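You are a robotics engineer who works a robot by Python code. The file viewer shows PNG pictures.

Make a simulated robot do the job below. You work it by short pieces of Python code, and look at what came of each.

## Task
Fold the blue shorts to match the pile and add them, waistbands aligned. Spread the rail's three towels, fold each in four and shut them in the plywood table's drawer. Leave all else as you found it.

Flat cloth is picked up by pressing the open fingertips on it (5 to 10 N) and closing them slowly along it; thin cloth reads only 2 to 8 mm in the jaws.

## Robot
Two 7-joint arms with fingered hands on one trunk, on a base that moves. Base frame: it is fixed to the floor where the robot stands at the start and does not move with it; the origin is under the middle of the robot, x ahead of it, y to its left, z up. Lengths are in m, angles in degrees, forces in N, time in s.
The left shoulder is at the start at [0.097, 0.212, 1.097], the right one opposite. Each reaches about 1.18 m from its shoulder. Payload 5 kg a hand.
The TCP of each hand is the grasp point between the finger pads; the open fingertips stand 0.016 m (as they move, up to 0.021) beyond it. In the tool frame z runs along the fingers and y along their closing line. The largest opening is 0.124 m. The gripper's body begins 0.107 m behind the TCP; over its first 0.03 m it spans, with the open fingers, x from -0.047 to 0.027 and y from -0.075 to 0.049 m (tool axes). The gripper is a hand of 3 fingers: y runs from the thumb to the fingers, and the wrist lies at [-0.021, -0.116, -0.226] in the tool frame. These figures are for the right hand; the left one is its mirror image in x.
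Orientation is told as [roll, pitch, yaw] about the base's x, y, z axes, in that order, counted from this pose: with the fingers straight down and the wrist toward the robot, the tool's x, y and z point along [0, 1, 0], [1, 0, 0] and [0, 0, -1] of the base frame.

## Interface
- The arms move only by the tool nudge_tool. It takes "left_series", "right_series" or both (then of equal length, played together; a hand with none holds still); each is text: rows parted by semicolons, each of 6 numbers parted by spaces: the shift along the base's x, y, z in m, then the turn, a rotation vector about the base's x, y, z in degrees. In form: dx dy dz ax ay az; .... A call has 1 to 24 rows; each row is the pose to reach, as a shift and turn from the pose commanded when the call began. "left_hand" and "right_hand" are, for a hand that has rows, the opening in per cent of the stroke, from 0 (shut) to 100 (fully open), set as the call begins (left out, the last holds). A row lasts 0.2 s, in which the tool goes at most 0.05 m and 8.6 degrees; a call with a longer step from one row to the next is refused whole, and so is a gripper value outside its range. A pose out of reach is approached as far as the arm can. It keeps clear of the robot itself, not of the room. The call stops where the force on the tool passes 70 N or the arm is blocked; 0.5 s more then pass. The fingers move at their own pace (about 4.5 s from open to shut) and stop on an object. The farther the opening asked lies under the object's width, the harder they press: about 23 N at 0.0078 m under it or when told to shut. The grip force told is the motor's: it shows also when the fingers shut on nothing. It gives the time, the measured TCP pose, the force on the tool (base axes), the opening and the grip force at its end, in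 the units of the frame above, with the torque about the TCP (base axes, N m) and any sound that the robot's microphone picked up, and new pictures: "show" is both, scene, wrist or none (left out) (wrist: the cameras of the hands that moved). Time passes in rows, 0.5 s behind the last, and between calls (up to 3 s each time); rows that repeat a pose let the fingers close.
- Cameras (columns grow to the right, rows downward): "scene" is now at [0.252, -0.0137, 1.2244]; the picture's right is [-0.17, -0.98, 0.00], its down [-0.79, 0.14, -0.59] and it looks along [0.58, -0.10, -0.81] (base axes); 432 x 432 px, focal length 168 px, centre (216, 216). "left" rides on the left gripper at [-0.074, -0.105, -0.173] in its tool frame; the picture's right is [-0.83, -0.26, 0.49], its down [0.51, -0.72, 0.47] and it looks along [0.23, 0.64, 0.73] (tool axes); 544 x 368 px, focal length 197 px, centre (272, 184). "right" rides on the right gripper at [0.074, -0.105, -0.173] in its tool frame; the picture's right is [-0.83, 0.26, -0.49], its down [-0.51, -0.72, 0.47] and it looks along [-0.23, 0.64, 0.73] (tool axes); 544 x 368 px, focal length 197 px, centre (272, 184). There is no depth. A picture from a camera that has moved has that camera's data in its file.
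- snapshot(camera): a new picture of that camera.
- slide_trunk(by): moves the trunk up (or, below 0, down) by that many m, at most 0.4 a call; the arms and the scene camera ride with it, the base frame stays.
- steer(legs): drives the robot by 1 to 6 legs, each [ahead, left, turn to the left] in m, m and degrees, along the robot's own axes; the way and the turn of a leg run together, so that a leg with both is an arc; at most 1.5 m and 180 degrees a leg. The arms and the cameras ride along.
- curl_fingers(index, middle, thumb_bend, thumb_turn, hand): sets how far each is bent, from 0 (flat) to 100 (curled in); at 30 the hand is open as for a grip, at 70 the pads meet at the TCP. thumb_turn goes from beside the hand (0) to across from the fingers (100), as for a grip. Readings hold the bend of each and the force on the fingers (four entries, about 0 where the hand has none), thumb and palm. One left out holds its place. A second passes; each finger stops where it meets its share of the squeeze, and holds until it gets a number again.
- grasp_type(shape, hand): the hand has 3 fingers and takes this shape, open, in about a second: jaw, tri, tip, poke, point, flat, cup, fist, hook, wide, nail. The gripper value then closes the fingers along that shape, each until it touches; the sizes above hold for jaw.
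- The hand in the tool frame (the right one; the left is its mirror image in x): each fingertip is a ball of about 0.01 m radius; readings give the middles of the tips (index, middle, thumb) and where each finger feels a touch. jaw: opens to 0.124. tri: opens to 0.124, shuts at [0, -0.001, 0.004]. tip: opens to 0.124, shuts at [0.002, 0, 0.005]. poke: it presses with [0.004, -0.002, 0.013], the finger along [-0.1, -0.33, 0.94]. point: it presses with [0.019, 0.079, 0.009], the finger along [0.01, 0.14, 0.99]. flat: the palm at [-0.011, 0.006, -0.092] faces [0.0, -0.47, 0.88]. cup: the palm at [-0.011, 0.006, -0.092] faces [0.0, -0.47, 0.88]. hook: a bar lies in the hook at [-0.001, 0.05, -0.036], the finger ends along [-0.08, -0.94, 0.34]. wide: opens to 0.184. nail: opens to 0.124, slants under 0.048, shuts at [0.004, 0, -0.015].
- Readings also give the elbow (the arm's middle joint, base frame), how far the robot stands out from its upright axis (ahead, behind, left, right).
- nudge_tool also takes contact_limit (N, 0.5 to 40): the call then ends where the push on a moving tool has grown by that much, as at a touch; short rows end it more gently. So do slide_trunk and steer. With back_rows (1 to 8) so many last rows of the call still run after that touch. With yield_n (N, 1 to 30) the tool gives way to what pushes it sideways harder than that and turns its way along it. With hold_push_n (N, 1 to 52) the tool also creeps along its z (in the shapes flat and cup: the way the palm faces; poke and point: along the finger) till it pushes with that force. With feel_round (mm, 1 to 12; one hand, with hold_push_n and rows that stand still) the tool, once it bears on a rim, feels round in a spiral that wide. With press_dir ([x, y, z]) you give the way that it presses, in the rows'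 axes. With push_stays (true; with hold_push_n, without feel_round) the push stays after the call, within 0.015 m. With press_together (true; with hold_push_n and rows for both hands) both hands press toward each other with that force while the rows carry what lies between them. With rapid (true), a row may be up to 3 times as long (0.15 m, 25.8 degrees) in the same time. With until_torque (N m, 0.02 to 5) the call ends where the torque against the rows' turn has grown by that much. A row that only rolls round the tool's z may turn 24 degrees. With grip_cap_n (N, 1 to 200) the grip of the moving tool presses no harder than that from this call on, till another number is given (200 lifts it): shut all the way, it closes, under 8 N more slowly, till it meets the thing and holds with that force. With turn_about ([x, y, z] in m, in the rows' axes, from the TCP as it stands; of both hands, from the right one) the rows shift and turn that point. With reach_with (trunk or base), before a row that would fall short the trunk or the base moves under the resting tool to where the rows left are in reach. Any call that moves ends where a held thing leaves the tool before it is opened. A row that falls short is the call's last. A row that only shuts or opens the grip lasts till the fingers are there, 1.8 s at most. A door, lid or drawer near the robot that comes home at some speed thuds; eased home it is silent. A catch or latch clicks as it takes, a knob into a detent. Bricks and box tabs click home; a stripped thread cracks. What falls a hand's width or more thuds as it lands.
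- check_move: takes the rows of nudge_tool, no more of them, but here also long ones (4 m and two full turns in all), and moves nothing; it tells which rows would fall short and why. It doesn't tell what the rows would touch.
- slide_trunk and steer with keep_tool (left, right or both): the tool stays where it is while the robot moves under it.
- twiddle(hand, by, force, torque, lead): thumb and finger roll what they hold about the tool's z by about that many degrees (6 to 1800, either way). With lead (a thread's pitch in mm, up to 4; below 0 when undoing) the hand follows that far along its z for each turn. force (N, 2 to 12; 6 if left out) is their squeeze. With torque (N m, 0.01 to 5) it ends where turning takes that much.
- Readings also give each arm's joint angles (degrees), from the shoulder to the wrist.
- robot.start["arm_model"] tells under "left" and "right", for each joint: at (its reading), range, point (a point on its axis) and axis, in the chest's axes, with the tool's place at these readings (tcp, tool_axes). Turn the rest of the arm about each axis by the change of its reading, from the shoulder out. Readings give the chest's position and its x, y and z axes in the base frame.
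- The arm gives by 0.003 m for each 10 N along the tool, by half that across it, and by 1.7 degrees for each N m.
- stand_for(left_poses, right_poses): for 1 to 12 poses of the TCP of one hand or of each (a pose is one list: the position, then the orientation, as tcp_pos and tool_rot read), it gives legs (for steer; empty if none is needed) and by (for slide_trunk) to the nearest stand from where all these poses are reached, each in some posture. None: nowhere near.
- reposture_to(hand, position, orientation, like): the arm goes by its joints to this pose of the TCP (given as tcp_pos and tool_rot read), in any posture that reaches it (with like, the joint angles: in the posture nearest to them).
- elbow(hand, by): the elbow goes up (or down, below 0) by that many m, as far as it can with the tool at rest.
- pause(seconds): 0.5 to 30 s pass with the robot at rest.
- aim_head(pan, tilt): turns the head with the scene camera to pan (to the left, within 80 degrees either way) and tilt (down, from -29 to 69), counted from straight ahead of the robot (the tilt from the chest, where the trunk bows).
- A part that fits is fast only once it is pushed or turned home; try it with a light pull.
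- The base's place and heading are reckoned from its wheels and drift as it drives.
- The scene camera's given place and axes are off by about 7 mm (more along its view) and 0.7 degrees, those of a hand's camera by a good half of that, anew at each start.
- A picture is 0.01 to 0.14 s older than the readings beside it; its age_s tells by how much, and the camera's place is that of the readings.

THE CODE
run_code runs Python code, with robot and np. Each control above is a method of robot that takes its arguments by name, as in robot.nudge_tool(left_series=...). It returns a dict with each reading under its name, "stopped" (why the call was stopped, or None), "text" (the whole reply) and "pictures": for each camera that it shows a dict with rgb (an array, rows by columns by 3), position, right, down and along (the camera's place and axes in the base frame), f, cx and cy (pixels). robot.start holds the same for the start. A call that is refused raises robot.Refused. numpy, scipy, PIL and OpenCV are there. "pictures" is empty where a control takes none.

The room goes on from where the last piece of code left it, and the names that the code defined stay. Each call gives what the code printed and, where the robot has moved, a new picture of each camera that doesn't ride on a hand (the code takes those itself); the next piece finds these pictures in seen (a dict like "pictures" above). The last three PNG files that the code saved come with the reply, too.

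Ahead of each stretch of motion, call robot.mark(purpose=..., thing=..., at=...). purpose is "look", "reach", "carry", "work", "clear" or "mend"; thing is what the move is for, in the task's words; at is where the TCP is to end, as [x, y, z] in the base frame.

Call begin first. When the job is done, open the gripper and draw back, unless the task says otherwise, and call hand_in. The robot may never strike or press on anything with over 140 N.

Request:
begin()

```text
The code runs in /workdir/runs/start0.
time_s: 0.0
left_tcp_pos: [0.7298, 0.2332, 0.8299]
left_tool_rot: [0.0, -0.2, 0.5]
left_ft_force: [0.0, 0.0, 0.0]
left_ft_torque: [0.0, 0.0, 0.0]
left_finger_gap: 0.1236
left_grip_force: 0.1
left_shape: jaw
left_bend: [30.0, 30.0, 30.0, 97.0]
left_finger forces: [0.0, 0.0, 0.0, 0.1, 0.0, 0.0]
left_fingertips: [[-0.0091, 0.0708, 0.0042], [0.0162, 0.0715, 0.0055], [-0.0005, -0.0717, 0.0009]]
left_joint angles: [71.0, 39.1, -24.1, 120.6, 34.4, -98.6, 37.2]
left_elbow: [0.3442, 0.502, 0.8061]
right_tcp_pos: [0.6205, -0.4911, 0.8966]
right_tool_rot: [-0.2, -0.3, 0.1]
right_ft_force: [0.0, 0.0, 0.0]
right_ft_torque: [0.0, 0.0, 0.0]
right_finger_gap: 0.1236
right_grip_force: 0.0
right_shape: jaw
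right_bend: [30.0, 30.0, 30.0, 97.0]
right_finger forces: [0.0, 0.0, 0.1, 0.1, 0.0, 0.0]
right_fingertips: [[0.0092, 0.071, 0.0042], [-0.0162, 0.0724, 0.0053], [0.0001, -0.072, 0.0022]]
right_joint angles: [21.4, 79.0, 24.7, 122.6, 68.6, -71.4, 29.0]
right_elbow: [0.11, -0.684, 1.0152]
trunk travel left (down, up): [-0.286, 0.277]
robot x, y, heading: [-0.0001, 0.0004, 0.2]
stands out: [0.82, 0.3, 0.6, 0.77]
chest position: [0.0808, -0.0, 1.1086]
chest axes: [[0.8128, 0.0, -0.5826], [0.0, 1.0, 0.0], [0.5826, 0.0, 0.8128]]
head pan, tilt: [-10.0, 53.6]
at 0 s; pictures: scene
```

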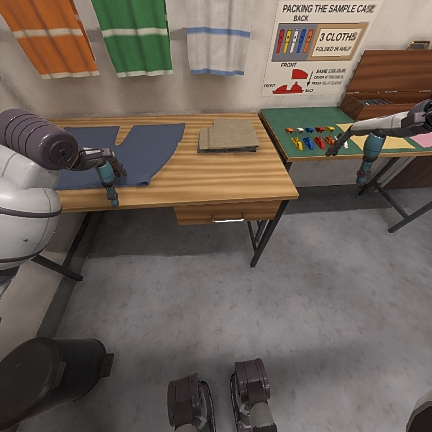

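```python
import numpy as np, cv2, json
from PIL import Image
def save(p,name,s=2):
    im=Image.fromarray(np.asarray(p['rgb']).astype(np.uint8))
    im=im.resize((int(im.width*s),int(im.height*s)),Image.LANCZOS); im.save(name)
st=robot.start
for k,v in st.items():
    if k not in('pictures','text'): print(k,v)
print({k:(v if k!='rgb' else v.shape) for k,v in st['pictures']['scene'].items()})
S0=robot.snapshot(camera='scene')['pictures']['scene']
L0=robot.snapshot(camera='left')['pictures']['left']
R0=robot.snapshot(camera='right')['pictures']['right']
save(S0,'s.png',3);save(L0,'l.png',2);save(R0,'r.png',2)
```

```text
stopped None
time_s 0.0
left_tcp_pos [0.7298, 0.2332, 0.8299]
left_tool_rot [0.0, -0.2, 0.5]
left_ft_force [0.0, 0.0, 0.0]
left_ft_torque [0.0, 0.0, 0.0]
left_finger_gap 0.1236
left_grip_force 0.1
left_shape jaw
left_bend [30.0, 30.0, 30.0, 97.0]
left_finger forces [0.0, 0.0, 0.0, 0.1, 0.0, 0.0]
left_fingertips [[-0.0091, 0.0708, 0.0042], [0.0162, 0.0715, 0.0055], [-0.0005, -0.0717, 0.0009]]
left_joint angles [71.0, 39.1, -24.1, 120.6, 34.4, -98.6, 37.2]
left_elbow [0.3442, 0.502, 0.8061]
right_tcp_pos [0.6205, -0.4911, 0.8966]
right_tool_rot [-0.2, -0.3, 0.1]
right_ft_force [0.0, 0.0, 0.0]
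right_ft_torque [0.0, 0.0, 0.0]
right_finger_gap 0.1236
right_grip_force 0.0
right_shape jaw
right_bend [30.0, 30.0, 30.0, 97.0]
right_finger forces [0.0, 0.0, 0.1, 0.1, 0.0, 0.0]
right_fingertips [[0.0092, 0.071, 0.0042], [-0.0162, 0.0724, 0.0053], [0.0001, -0.072, 0.0022]]
right_joint angles [21.4, 79.0, 24.7, 122.6, 68.6, -71.4, 29.0]
right_elbow [0.11, -0.684, 1.0152]
trunk travel left (down, up) [-0.286, 0.277]
robot x, y, heading [-0.0001, 0.0004, 0.2]
stands out [0.82, 0.3, 0.6, 0.77]
chest position [0.0808, -0.0, 1.1086]
chest axes [[0.8128, 0.0, -0.5826], [0.0, 1.0, 0.0], [0.5826, 0.0, 0.8128]]
head pan, tilt [-10.0, 53.6]
arm_model {'left': {'at': [71.01, 39.09, -24.14, 120.56, 34.37, -98.63, 37.23], 'range': [[-66.0, 170.0], [-23.0, 147.0], [-147.0, 147.0], [2.0, 144.0], [-164.0, 164.0], [-115.0, 115.0], [-172.0, 172.0]], 'point': [[0.02, 0.1279, 0.0], [0.02, 0.2117, 0.0], [0.1253, 0.3022, -0.0362], [0.3905, 0.502, -0.0928], [0.4361, 0.4318, 0.0265], [0.4639, 0.2534, 0.2665], [0.5165, 0.2537, 0.2503]], 'axis': [[0.0, -1.0, 0.0], [0.3254, 0.0, 0.9456], [-0.7339, -0.6306, 0.2525], [0.4111, -0.7083, -0.5739], [-0.0926, 0.5939, -0.7992], [-0.1726, -0.8001, -0.5745], [-0.9556, -0.0054, 0.2945]], 'slides': [False, False, False, False, False, False, False], 'tcp': [0.6901, 0.2332, 0.1517], 'tool_axes': [[-0.007, 1.0, -0.0046], [0.8103, 0.0083, 0.5859], [0.586, 0.0004, -0.8103]]}, 'right': {'at': [21.44, 79.04, 24.69, 122.58, 68.55, -71.42, 28.98], 'range': [[-66.0, 170.0], [-23.0, 147.0], [-147.0, 147.0], [2.0, 144.0], [-164.0, 164.0], [-115.0, 115.0], [-172.0, 172.0]], 'point': [[0.02, -0.128, 0.0], [0.02, -0.2117, 0.0], [0.03, -0.3526, -0.0254], [0.0782, -0.6843, -0.059], [0.1714, -0.6503, 0.0479], [0.3362, -0.5116, 0.2571], [0.3888, -0.5117, 0.2409]], 'axis': [[0.0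, -1.0, 0.0], [-0.9308, 0.0, -0.3655], [0.0695, -0.9818, -0.177], [-0.7148, -0.1727, 0.6776], [0.5489, 0.4617, 0.6968], [0.1419, -0.8729, 0.4667], [0.9557, -0.002, -0.2943]], 'slides': [False, False, False, False, False, False, False], 'tcp': [0.5622, -0.4909, 0.1422], 'tool_axes': [[0.0008, 1.0, -0.0043], [0.8102, 0.0018, 0.5862], [0.5862, -0.0039, -0.8102]]}}
{'position': array([ 0.252 , -0.0137,  1.2244]), 'right': array([-0.1742, -0.9847,  0.    ]), 'down': array([-0.7928,  0.1402, -0.5931]), 'along': array([ 0.584 , -0.1033, -0.8051]), 'f': 168.3, 'cx': 216.0, 'cy': 216.0, 'age_s': 0.033, 'rgb': (432, 432, 3)}
at 0 s; pictures: s.png, l.png, r.png
```

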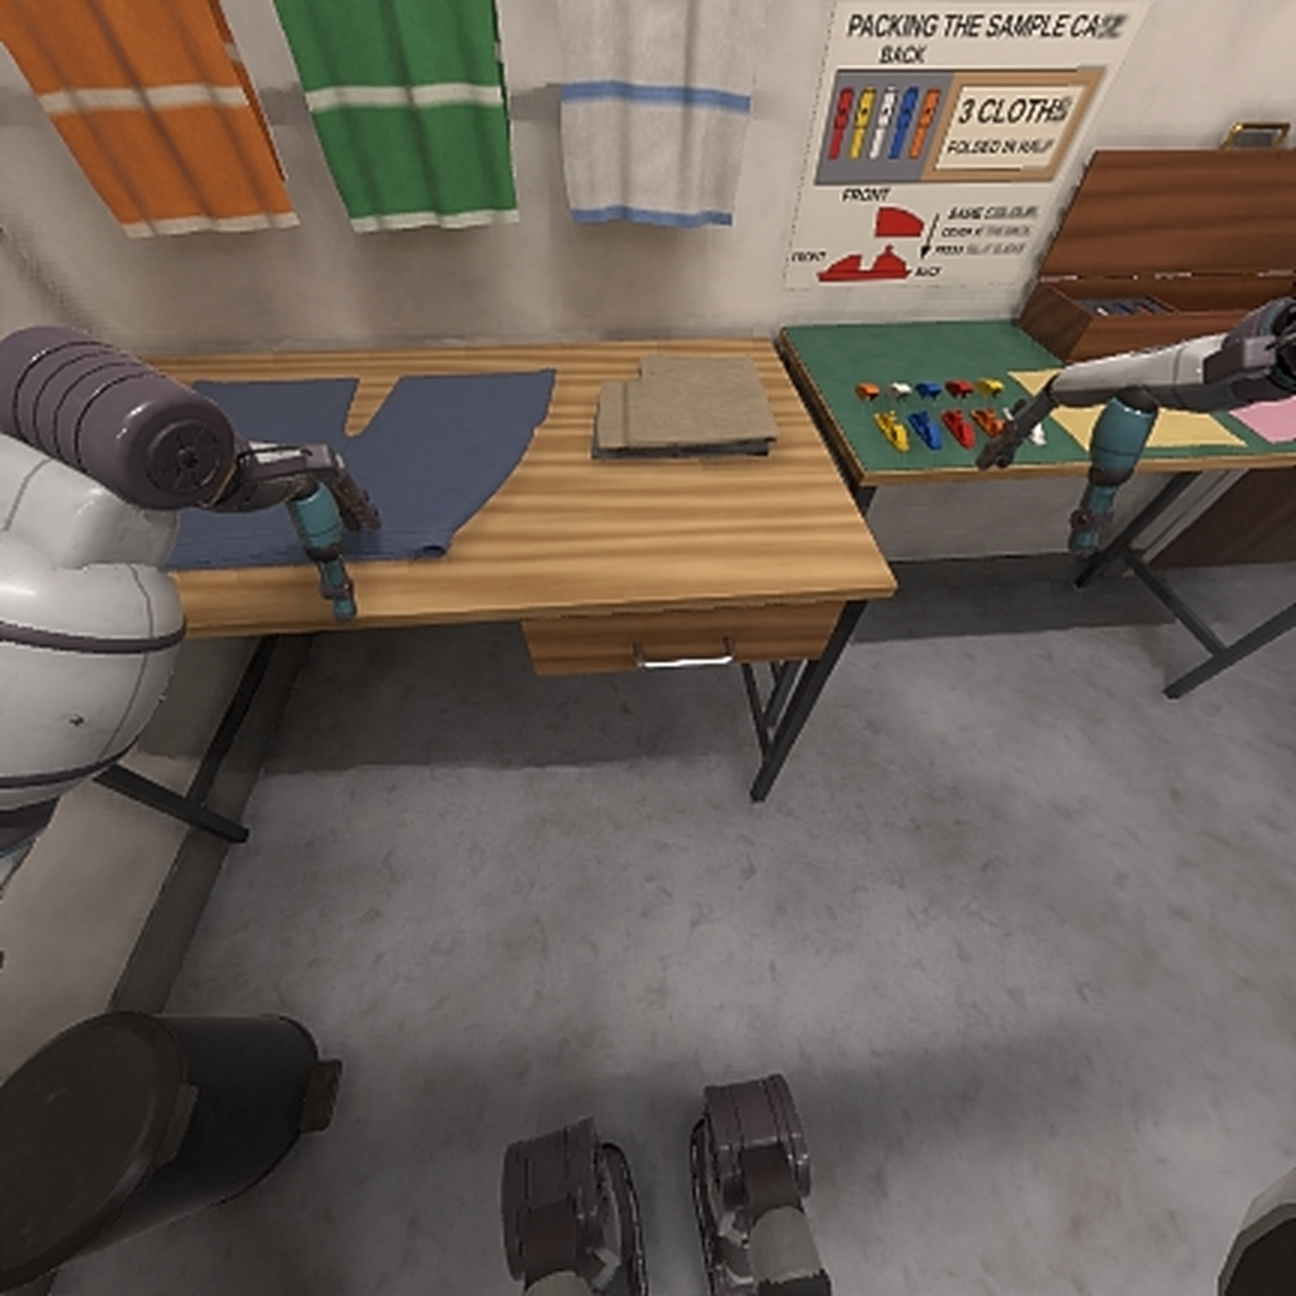

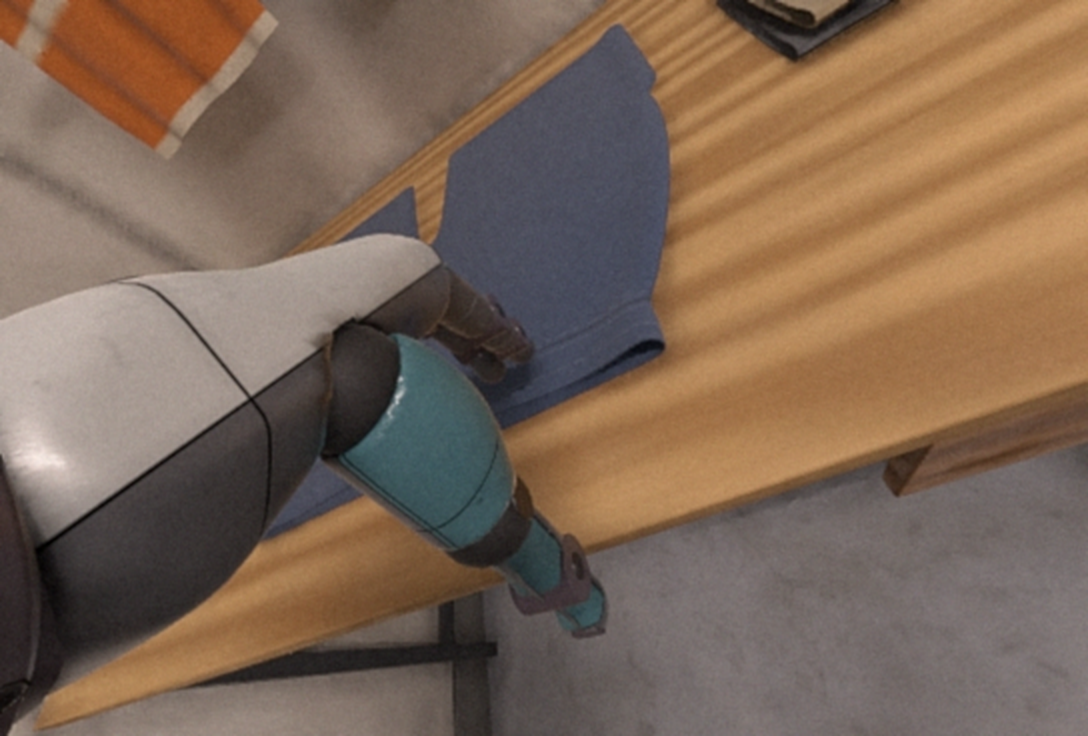

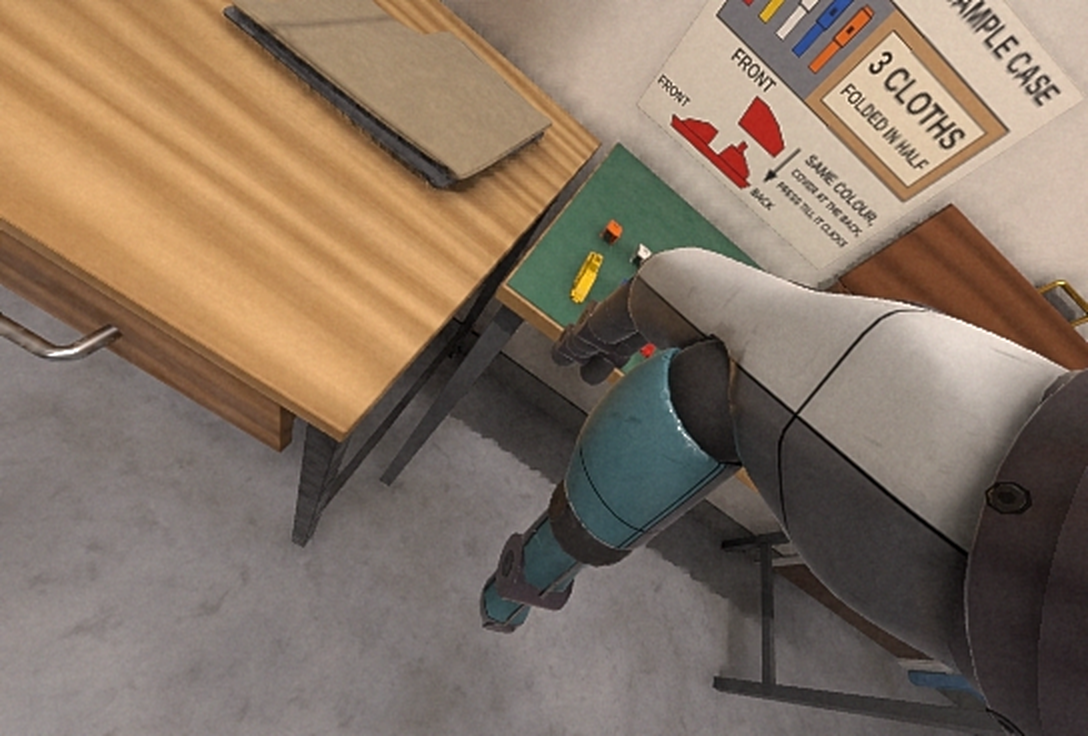

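```python
robot.mark(purpose="look",thing="rail with three towels and the table",at=[0.7298,0.2332,0.8299])
r=robot.aim_head(pan=12,tilt=15)
S1=r['pictures']['scene']; print({k:v for k,v in S1.items() if k!='rgb'})
save(S1,'s.png',3)
```

```text
{'position': array([0.2739, 0.0209, 1.2873]), 'right': array([ 0.2062, -0.9785,  0.    ]), 'down': array([-0.2544, -0.0536, -0.9656]), 'along': array([ 0.9448,  0.1991, -0.26  ]), 'f': 168.3, 'cx': 216.0, 'cy': 216.0, 'age_s': 0.052}
at 1 s; pictures: scene, s.png
```

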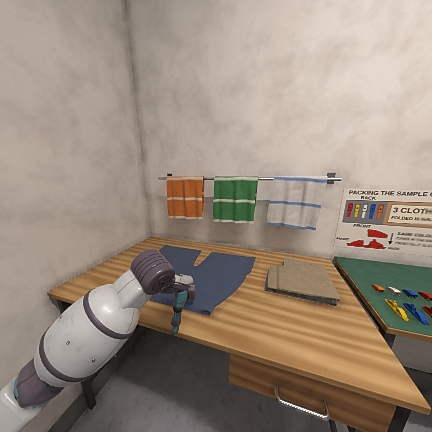

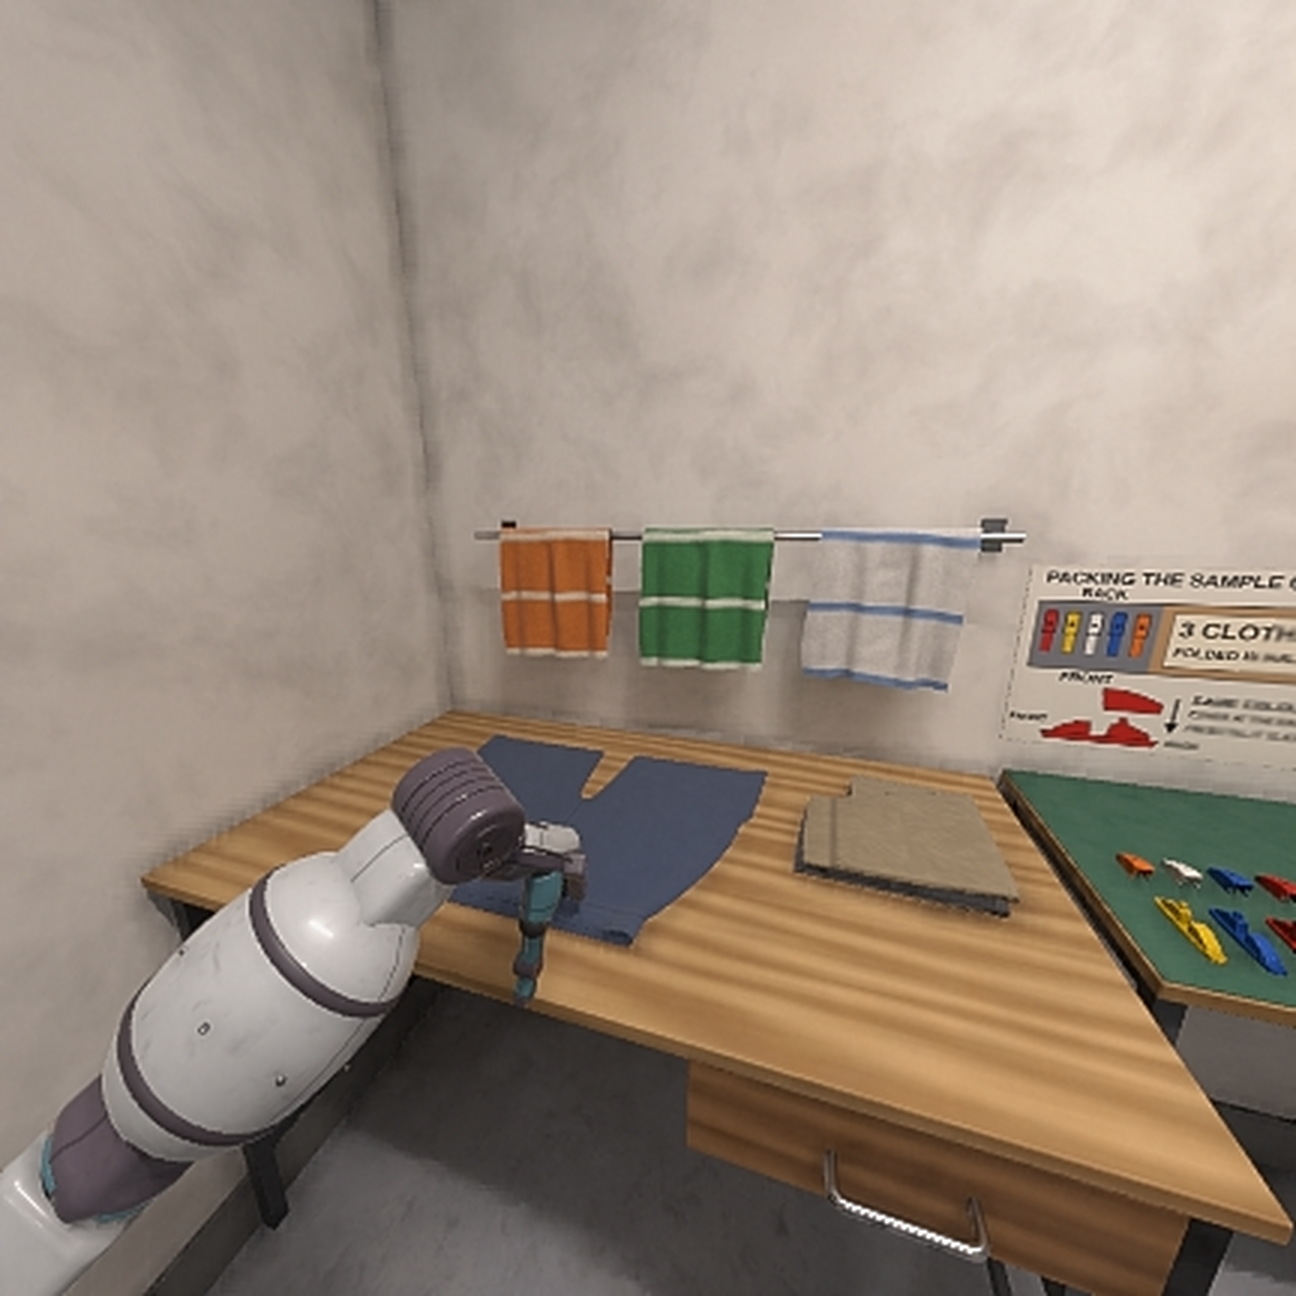

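```python
def ray(p,u,v):
    d=np.array(p['along'])+np.array(p['right'])*(u-p['cx'])/p['f']+np.array(p['down'])*(v-p['cy'])/p['f']
    return np.array(p['position'],float),d/np.linalg.norm(d)
def onz(p,u,v,z):
    o,d=ray(p,u,v); return o+d*(z-o[2])/d[2]
def onx(p,u,v,x):
    o,d=ray(p,u,v); return o+d*(x-o[0])/d[0]
def tri(*obs):
    A=np.zeros((3,3));b=np.zeros(3);rs=[]
    for p,u,v in obs:
        o,d=ray(p,u,v);M=np.eye(3)-np.outer(d,d);A+=M;b+=M@o;rs.append((o,M))
    X=np.linalg.solve(A,b); return X.round(4),[round(float(np.linalg.norm(M@(X-o))),4) for o,M in rs]
def proj(p,X):
    d=np.asarray(X,float)-np.array(p['position']); z=d@np.array(p['along'])
    return np.stack([p['cx']+p['f']*(d@np.array(p['right']))/z,p['cy']+p['f']*(d@np.array(p['down']))/z],-1)
np.set_printoptions(precision=4,suppress=True)
print('table FR',tri((S0,895/3,588/3),(R0,343/2,432/2),(S1,1291/3,1226/3)))
print('table BR',tri((S0,772/3,339/3),(R0,600/2,145/2),(S1,995/3,778/3)))
print('shorts R leg outer',tri((S0,556/3,370/3),(L0,617/2,25/2),(S1,767/3,772/3)))
print('shorts R leg inner',tri((S0,399/3,378/3),(L0,450/2,157/2),(S1,636/3,757/3)))
print('shorts waist R',tri((S0,445/3,556/3),(L0,664/2,350/2),(S1,631/3,945/3)))
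print('pile FR',tri((S0,777/3,437/3),(R0,459/2,178/2),(S1,1018/3,898/3)))
print('pile FL',tri((S0,592/3,458/3),(R0,224/2,12/2),(L0,795/2,58/2),(S1,794/3,872/3)))
print('handle R',tri((S0,729/3,640/3),(R0,112/2,333/2),(S1,974/3,1200/3)))
print('handle R bend',tri((S0,731/3,660/3),(R0,58/2,354/2),(S1,981/3,1250/3)))
print('drawer BL',tri((S0,537/3,675/3),(L0,899/2,495/2),(S1,689/3,1146/3)))
print('drawer BR',tri((S0,819/3,659/3),(R0,279/2,450/2)))
print('orange BR',tri((S0,298/3,223/3),(L0,277/2,22/2),(S1,607/3,657/3)))
print('orange BL',tri((S0,131/3,238/3),(L0,168/2,158/2),(S1,507/3,655/3)))
print('table FL',tri((L0,38/2,728/2),(S1,142/3,880/3)))
```

```text
table FR (array([ 0.6203, -0.3897,  0.7733]), [0.0052, 0.0046, 0.0061])
table BR (array([ 1.2956, -0.4599,  0.7809]), [0.01, 0.0081, 0.0062])
shorts R leg outer (array([ 1.1996, -0.0154,  0.7998]), [0.0058, 0.0138, 0.01])
shorts R leg inner (array([1.1277, 0.2309, 0.8358]), [0.0022, 0.0058, 0.0065])
shorts waist R (array([0.7783, 0.1525, 0.7676]), [0.0093, 0.0102, 0.0083])
pile FR (array([ 0.9166, -0.3341,  0.8018]), [0.0055, 0.005, 0.0052])
pile FL (array([ 0.9452, -0.0552,  0.7836]), [0.0079, 0.0045, 0.013, 0.0123])
handle R (array([ 0.6404, -0.1971,  0.6871]), [0.0059, 0.0051, 0.0062])
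handle R bend (array([ 0.6076, -0.1898,  0.6883]), [0.0054, 0.0072, 0.0069])
drawer BL (array([0.6717, 0.063 , 0.6194]), [0.0105, 0.008, 0.0075])
drawer BR (array([ 0.6348, -0.3352,  0.6158]), [0.0048, 0.0048])
orange BR (array([1.1937, 0.3003, 1.0124]), [0.0033, 0.0008, 0.0031])
orange BL (array([1.2124, 0.5204, 1.0006]), [0.0064, 0.0067, 0.0036])
table FL (array([0.7408, 0.8748, 0.778 ]), [0.0132, 0.0132])
at 1 s; pictures: none, as the robot has not moved
```

```python
def ortho(p,z,x0,x1,y0,y1,res=0.0015,grid=0.1):
    xs=np.arange(x1,x0,-res); ys=np.arange(y1,y0,-res)
    X,Y=np.meshgrid(xs,ys,indexing='ij'); P=np.stack([X,Y,np.full_like(X,z)],-1)
    uv=proj(p,P).astype(np.float32)
    dz=(P-np.array(p['position']))@np.array(p['along'])
    uv[dz<=0.01]=-100
    im=cv2.remap(np.ascontiguousarray(p['rgb']).astype(np.uint8),uv[...,0]-0.5,uv[...,1]-0.5,cv2.INTER_CUBIC)
    if grid:
        ov=im.copy()
        for x in np.arange(np.ceil(x0/grid)*grid,x1,grid):
            r=int(round((x1-x)/res)); cv2.line(ov,(0,r),(im.shape[1],r),(255,255,255),1)
        for y in np.arange(np.ceil(y0/grid)*grid,y1,grid):
            c=int(round((y1-y)/res)); cv2.line(ov,(c,0),(c,im.shape[0]),(255,255,255),1)
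        im=cv2.addWeighted(ov,0.3,im,0.7,0)
        for x in np.arange(np.ceil(x0/grid)*grid,x1,grid):
            r=int(round((x1-x)/res)); cv2.putText(im,'%.2f'%x,(2,r-2),0,0.4,(255,255,0),1)
        for y in np.arange(np.ceil(y0/grid)*grid,y1,grid):
            c=int(round((y1-y)/res)); cv2.putText(im,'%.2f'%y,(c+2,12),0,0.4,(255,255,0),1)
    return im
def so(im,n): Image.fromarray(im).save(n)
so(ortho(S0,0.775,0.5,1.5,-0.6,1.0),'a.png')
so(ortho(S1,0.775,0.5,1.5,-0.6,1.0),'b.png')
so(ortho(R0,0.795,0.8,1.35,-0.5,0.1,0.0007),'c.png')
```

```text
at 1 s; pictures: a.png, b.png, c.png
```

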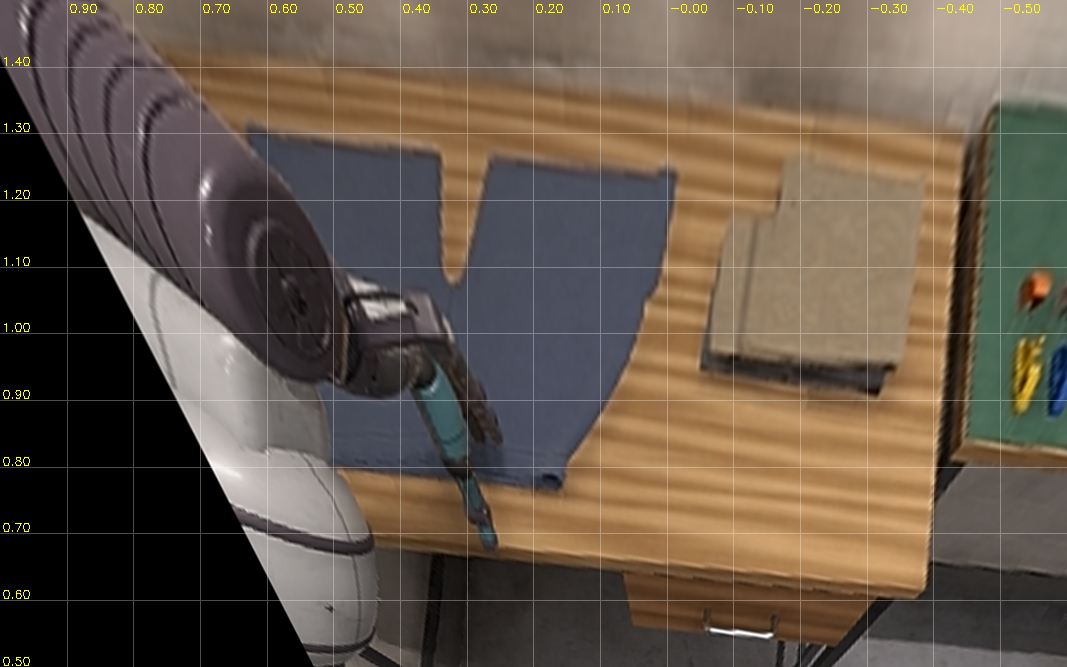

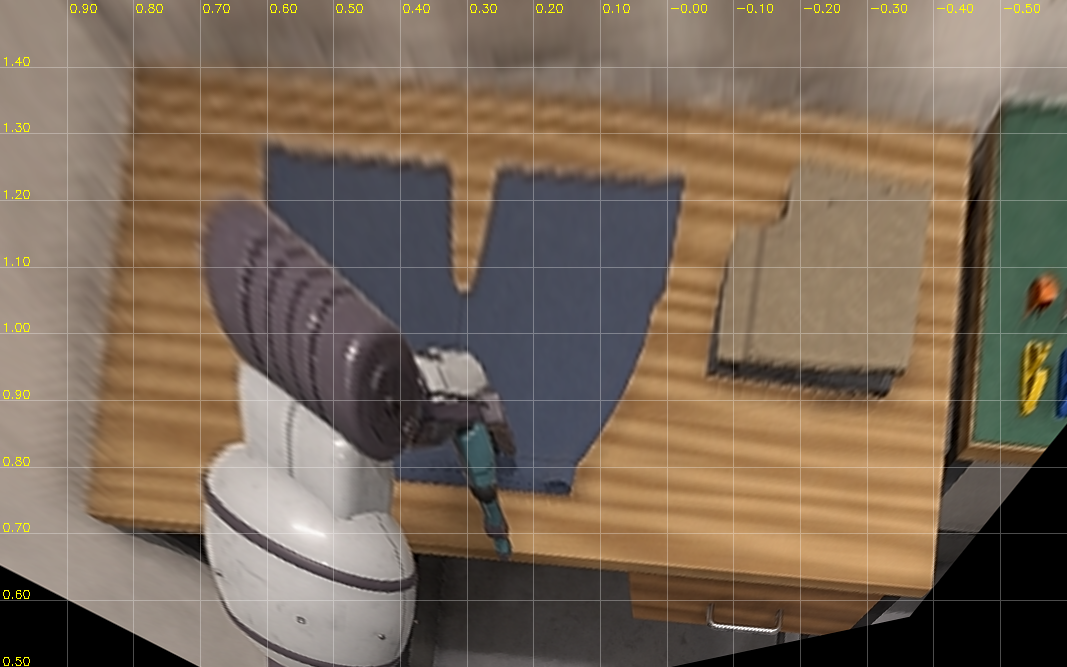

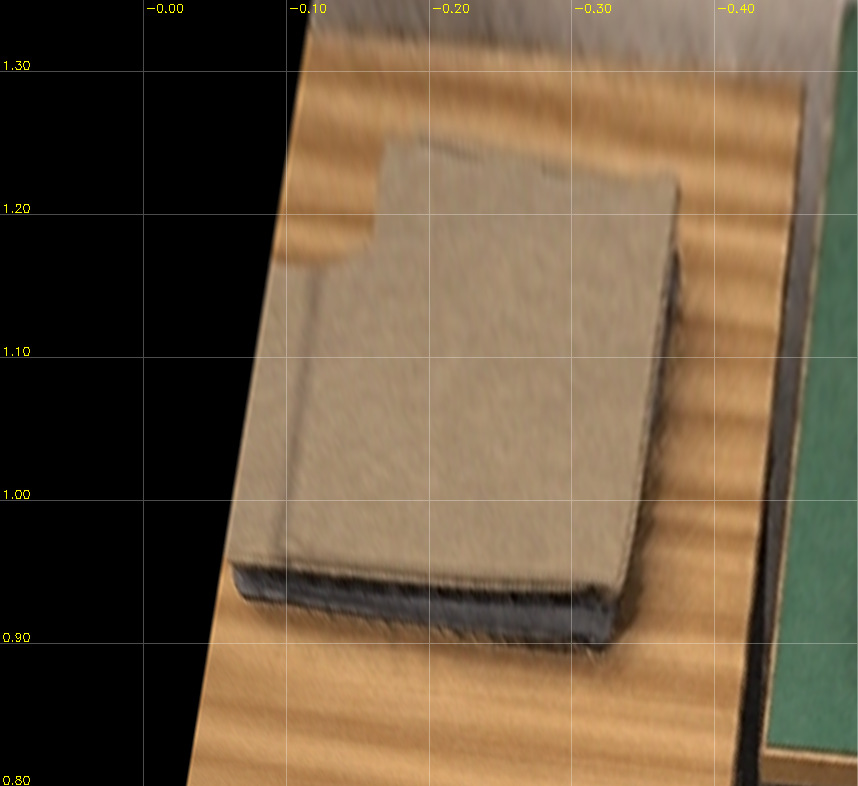

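```python
def crop(p,u0,v0,u1,v1,s,name,g=1.0):
    a=np.asarray(p['rgb'])[v0:v1,u0:u1].astype(float)
    a=(255*(a/255)**g).clip(0,255).astype(np.uint8)
    im=Image.fromarray(a); im=im.resize((int(im.width*s),int(im.height*s)),Image.BICUBIC); im.save(name)
def avgsnap(cam,n=6):
    ps=[robot.snapshot(camera=cam)['pictures'][cam] for i in range(n)]
    p=dict(ps[-1]); p['rgb']=np.mean([q['rgb'].astype(float) for q in ps],0).round().astype(np.uint8); return p
Ra=avgsnap('right'); La=avgsnap('left'); Sa=avgsnap('scene')
crop(Ra,100,0,300,110,6,'a.png',0.7)
crop(La,330,0,480,60,8,'b.png',0.6)
crop(Sa,250,245,355,315,10,'c.png',0.7)
```

```text
at 1 s; pictures: a.png, b.png, c.png
```

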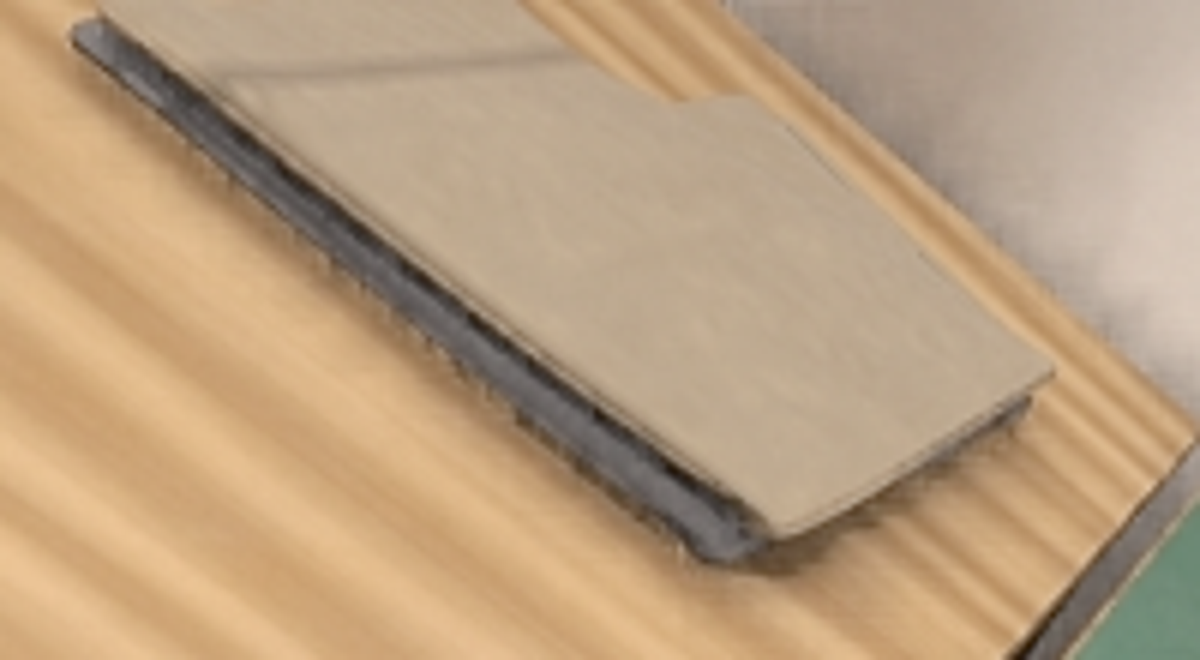

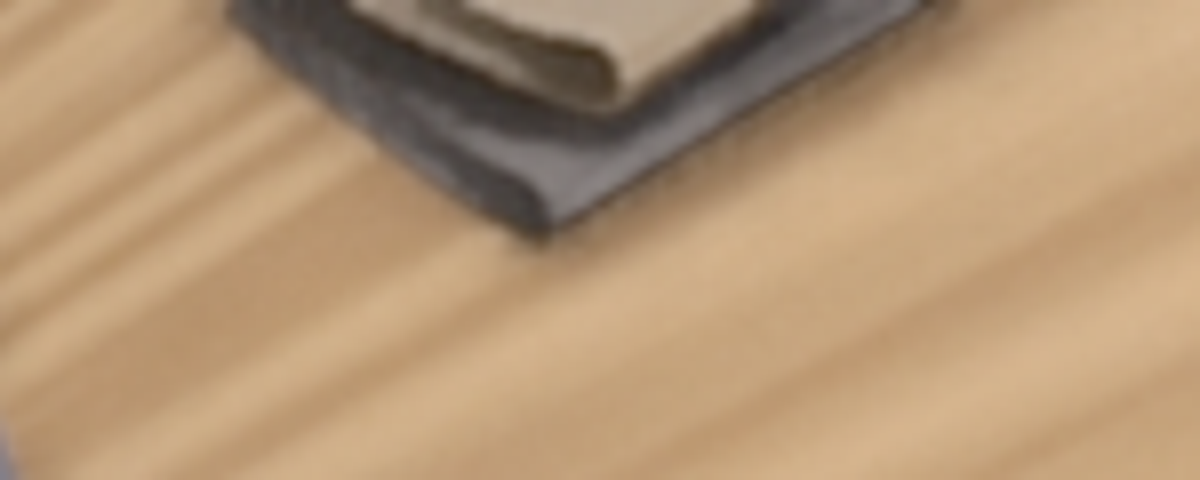

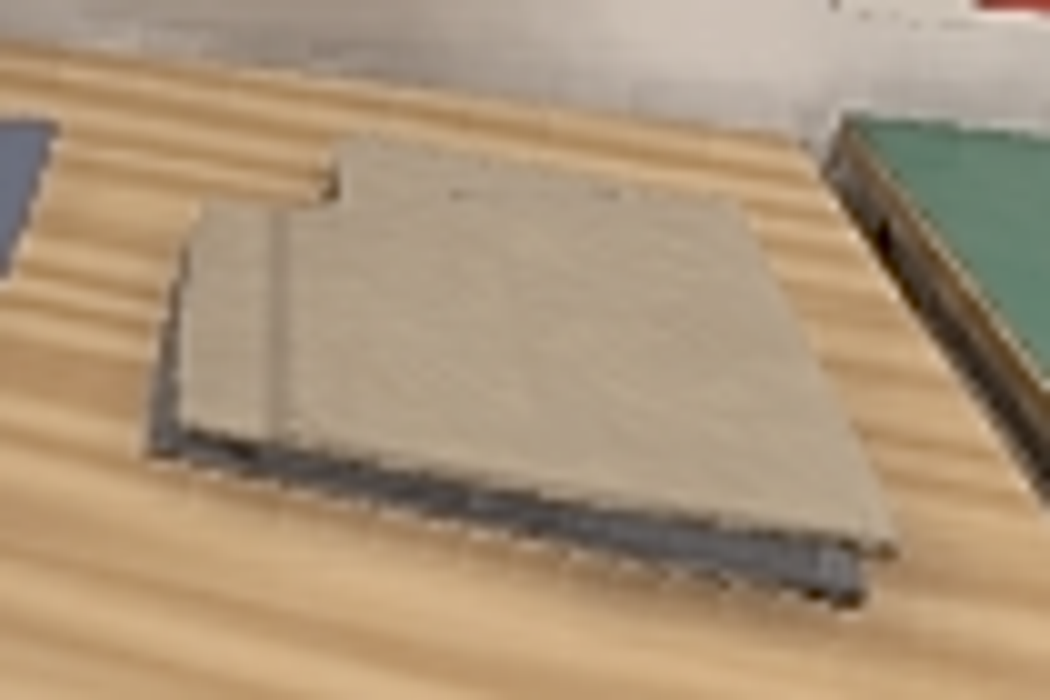

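```python
print('bin pedal',onz(S0,335/3,1095/3,0.03),'bin base far',onz(S0,300/3,1020/3,0.0),'bin base near',onz(S0,230/3,1200/3,0.0))
print('knee?',onz(S0,550/3,1135/3,0.0),onz(S0,550/3,1135/3,0.45),onz(S0,745/3,1082/3,0.0),onz(S0,745/3,1082/3,0.45))
print('left wall foot',onz(S0,165/3,1010/3,0),onz(S0,265/3,770/3,0))
print('table legs',onz(S0,758/3,800/3,0),onz(S0,246/3,838/3,0),onz(S0,1172/3,697/3,0))
print('right thing',onz(S0,1220/3,1260/3,0),onz(S0,1220/3,1260/3,0.8))
# table edges
for nm,p,pts in (('S0',S0,[(200,636),(520,617),(893,592)]),('S1',S1,[(142,879),(700,1050),(1290,1220)])):
    P=np.array([onz(p,u/3,v/3,0.775) for u,v in pts]); print(nm,P, np.degrees(np.arctan2(P[0,0]-P[-1,0],P[0,1]-P[-1,1])))
for x in (1.20,1.25,1.30):
    print(x,'rail',onx(S1,476/3,535/3,x+0.05),onx(S1,1025/3,538/3,x-0.04))
print('green BL',tri((S0,354/3,232/3),(S1,640/3,667/3)),'BR',tri((S0,518/3,220/3),(S1,762/3,669/3)))
print('white BL',tri((S0,574/3,222/3),(S1,803/3,676/3)),'BR',tri((S0,732/3,224/3),(S1,947/3,690/3)))
def tryit(f,**k):
    try:
        r=f(**k); return r
    except robot.Refused as e: print('REFUSED',e)
r=tryit(robot.stand_for,left_poses=[[1.27,0.59,0.79,0,0,-5],[1.22,0.02,0.80,0,0,-5]],right_poses=[[0.82,0.49,0.79,0,0,-5],[0.79,0.17,0.80,0,0,-5]]); print(r['text'] if r else None)
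r=tryit(robot.stand_for,right_poses=[[1.27,0.59,0.79,0,0,-5],[1.22,0.02,0.80,0,0,-5]],left_poses=[[0.82,0.49,0.79,0,0,-5],[0.79,0.17,0.80,0,0,-5]]); print(r['text'] if r else None)
crop(Sa,150,160,355,240,6,'a.png')
```

```text
bin pedal [0.2431 0.5531 0.03  ] bin base far [0.3702 0.6553 0.    ] bin base near [0.1353 0.7151 0.    ]
knee? [0.1214 0.1846 0.    ] [0.1694 0.1117 0.45  ] [ 0.1301 -0.1738  0.    ] [ 0.1749 -0.115   0.45  ]
left wall foot [0.4333 0.921  0.    ] [0.9292 0.861  0.    ]
table legs [ 0.6346 -0.3568  0.    ] [0.7573 0.8597 0.    ] [ 0.7151 -1.5915  0.    ]
right thing [-0.2094 -0.8564  0.    ] [ 0.0921 -0.3058  0.8   ]
S0 [[ 0.6823  0.4221  0.775 ]
 [ 0.6477  0.0668  0.775 ]
 [ 0.6091 -0.3764  0.775 ]] 5.241811081536083
S1 [[ 0.7278  0.8642  0.775 ]
 [ 0.6541  0.0486  0.775 ]
 [ 0.6215 -0.3975  0.775 ]] 4.81287689855353
1.2 rail [1.25   0.5914 1.2413] [ 1.16   -0.3782  1.2492]
1.25 rail [1.3    0.6206 1.2389] [ 1.21   -0.4007  1.247 ]
1.3 rail [1.35   0.6499 1.2366] [ 1.26   -0.4232  1.2449]
green BL (array([1.0988, 0.2098, 1.0246]), [0.0008, 0.0008]) BR (array([1.126 , 0.0037, 1.0239]), [0.0045, 0.0045])
white BL (array([ 1.1378, -0.0685,  1.014 ]), [0.0014, 0.0014]) BR (array([ 1.1557, -0.3011,  0.9987]), [0.0029, 0.0029])
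legs: [[0.3, 0.225, 0.0], [0.0, 0.0, -15.0]]
by: -0.2
legs: [[0.375, 0.225, 0.0], [0.0, 0.0, 30.0]]
by: 0.0
at 1 s; pictures: scene, a.png
```

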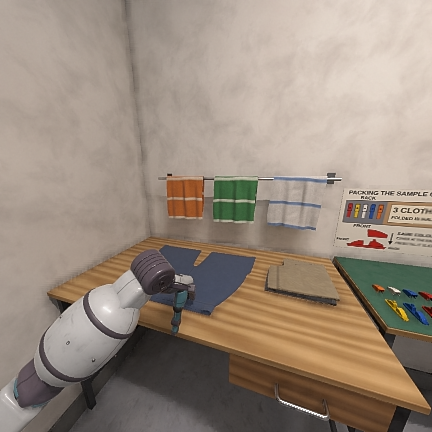

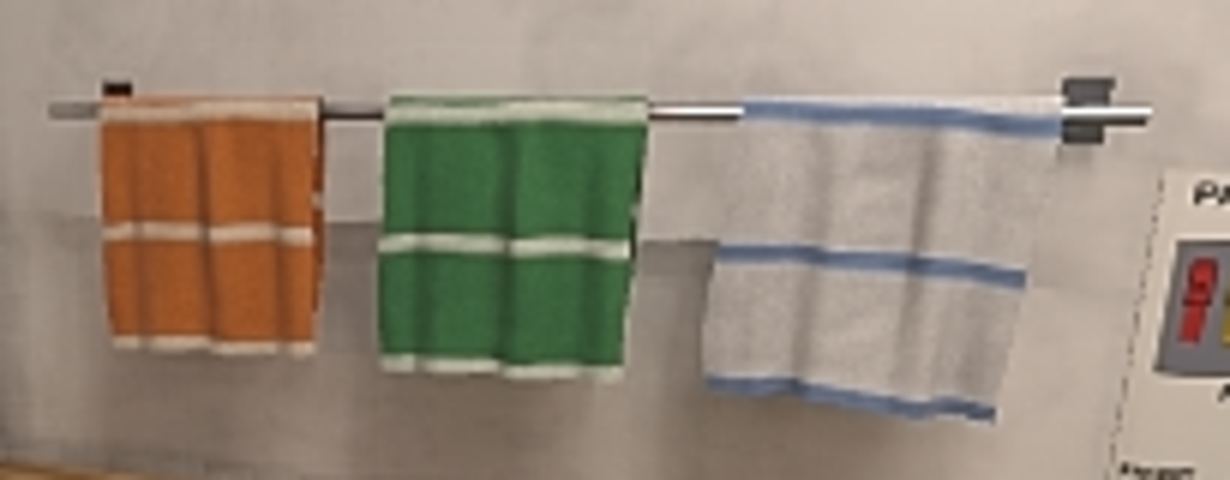

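```python
from scipy.spatial.transform import Rotation as Rot
from scipy.optimize import least_squares
AM=robot.start['arm_model']
R_home=np.array([[0,1,0],[1,0,0],[0,0,-1]],float).T
def rpy2R(rpy): return Rot.from_euler('xyz',rpy,degrees=True).as_matrix()@R_home
def R2rpy(R): return Rot.from_matrix(R@R_home.T).as_euler('xyz',degrees=True)
def fk(h,q):
    m=AM[h]; R=np.eye(3); t=np.zeros(3); pts=[]
    for i in range(7):
        p=np.array(m['point'][i]); a=np.array(m['axis'][i]); a=a/np.linalg.norm(a)
        pts.append(R@p+t)
        Ri=Rot.from_rotvec(a*np.radians(q[i]-m['at'][i])).as_matrix()
        t=t+R@(p-Ri@p); R=R@Ri
    return R@np.array(m['tcp'])+t, R@np.array(m['tool_axes']).T, np.array(pts)
for h in('left','right'):
    p,R,pts=fk(h,AM[h]['at']); C=np.array(st['chest axes']).T; c=np.array(st['chest position'])
    print(h,C@p+c,R2rpy(C@R)); print(pts@C.T+c)
    print(np.linalg.norm(pts[3]-pts[1]),np.linalg.norm(pts[5]-pts[3]))
r=robot.check_move(left_series="0.3 0.1 0 0 0 0"); print(r['text'])
r=robot.check_move(left_series="0.5 0.1 0 0 0 0"); print(r['text'])
```

```text
left [0.7301 0.2332 0.8298] [ 0.0202 -0.2396  0.4775]
[[0.0971 0.1279 1.0969]
 [0.0971 0.2117 1.0969]
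 [0.1616 0.3022 1.0062]
 [0.3441 0.502  0.8057]
 [0.4507 0.4318 0.8761]
 [0.6131 0.2534 1.0549]
 [0.6464 0.2537 1.0111]]
0.47974595360461353 0.4430417700398011
right [ 0.6206 -0.4909  0.8966] [-0.2254 -0.2542  0.1052]
[[ 0.0971 -0.128   1.0969]
 [ 0.0971 -0.2117  1.0969]
 [ 0.0904 -0.3526  1.0705]
 [ 0.11   -0.6843  1.0151]
 [ 0.248  -0.6503  1.0477]
 [ 0.5038 -0.5116  1.1217]
 [ 0.5372 -0.5117  1.0779]]
0.4798114212896563 0.4430671506668035
every row is in reach
left fingertips at the last pose, as now bent (base frame): [[1.101, 0.325, 0.826], [1.102, 0.35, 0.825], [0.958, 0.333, 0.828]]
left hand would fall short: row 1 (row 1: the arm is stretched; short by 0.104 m and 0.0 degrees; no clear posture reaches the last pose from here; it does with the base 0.2 m ahead and 0.0 to the left; with reach_with the robot looks for a place from which the rows are in reach)
left fingertips at the last pose, as now bent (base frame): [[1.301, 0.325, 0.826], [1.302, 0.35, 0.825], [1.158, 0.333, 0.828]]
at 1 s; pictures: scene
```

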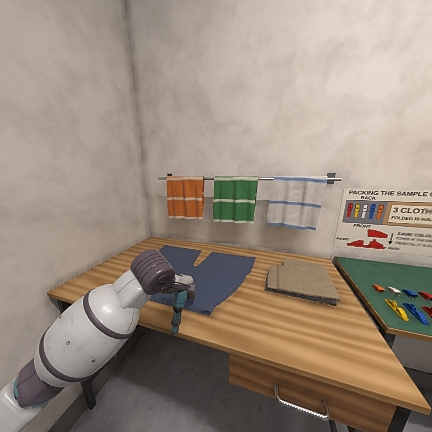

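```python
def show(r,keys=('stopped','time_s','left_tcp_pos','left_tool_rot','left_ft_force','left_finger_gap','left_grip_force','left_elbow','right_tcp_pos','right_tool_rot','right_ft_force','right_finger_gap','right_grip_force','right_elbow')):
    print(' | '.join('%s=%s'%(k.replace('left_','L').replace('right_','R'),r.get(k)) for k in keys if k in r))
robot.mark(purpose="reach",thing="blue shorts",at=[1.03,0.33,0.83])
r=robot.slide_trunk(by=0.15,keep_tool='both'); show(r)
r=robot.steer(legs=[[0.30,0.20,-8]]); print(r['text'])
r=robot.aim_head(pan=0,tilt=45); S2=r['pictures']['scene']
R2=avgsnap('right'); L2=avgsnap('left')
save(S2,'s.png',3); save(R2,'r.png',2); save(L2,'l.png',2)
```

```text
stopped=None | time_s=4.4 | Ltcp_pos=[0.7296, 0.2331, 0.829] | Ltool_rot=[0.1, -0.2, 0.5] | Lft_force=[0.1, 0.1, 0.1] | Lfinger_gap=0.1236 | Lgrip_force=0.1 | Lelbow=[0.2721, 0.4991, 0.913] | Rtcp_pos=[0.6206, -0.4909, 0.8961] | Rtool_rot=[-0.3, -0.2, 0.1] | Rft_force=[0.1, 0.0, 0.1] | Rfinger_gap=0.1236 | Rgrip_force=0.0 | Relbow=[0.0921, -0.675, 1.117]
time_s: 7.5
left_tcp_pos: [1.0636, 0.3079, 0.8299]
left_tool_rot: [0.1, -0.3, -7.3]
left_ft_force: [0.1, 0.0, 0.1]
left_ft_torque: [0.0, 0.02, -0.01]
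left_finger_gap: 0.1236
left_grip_force: 0.1
left_shape: jaw
left_bend: [30.0, 30.0, 30.0, 97.0]
left_finger forces: [0.0, 0.0, 0.0, 0.0, 0.1, 0.1]
left_fingertips: [[-0.0091, 0.0708, 0.0042], [0.0162, 0.0715, 0.0055], [-0.0005, -0.0717, 0.0009]]
left_joint angles: [53.9, 38.9, -29.4, 112.2, 26.7, -82.2, 37.0]
left_elbow: [0.646, 0.633, 0.913]
right_tcp_pos: [0.8576, -0.3947, 0.8966]
right_tool_rot: [-0.3, -0.2, -7.7]
right_ft_force: [0.2, -0.3, 0.0]
right_ft_torque: [0.04, 0.04, 0.02]
right_finger_gap: 0.1236
right_grip_force: 0.0
right_shape: jaw
right_bend: [30.0, 30.0, 30.0, 97.0]
right_finger forces: [0.0, 0.1, 0.1, 0.1, 0.0, 0.0]
right_fingertips: [[0.0092, 0.071, 0.0042], [-0.0162, 0.0724, 0.0053], [0.0001, -0.072, 0.0022]]
right_joint angles: [19.8, 75.4, 1.8, 117.6, 56.2, -58.9, 30.9]
right_elbow: [0.3099, -0.5058, 1.118]
trunk travel left (down, up): [-0.435, 0.129]
robot x, y, heading: [0.3085, 0.1729, -7.4]
stands out: [0.82, 0.26, 0.59, 0.76]
chest position: [0.3621, 0.1681, 1.2501]
chest axes: [[0.8826, -0.12, -0.4546], [0.1348, 0.9909, 0.0001], [0.4504, -0.0614, 0.8907]]
head pan, tilt: [11.9, 15.1]
at 9 s; pictures: scene, s.png, r.png, l.png
```

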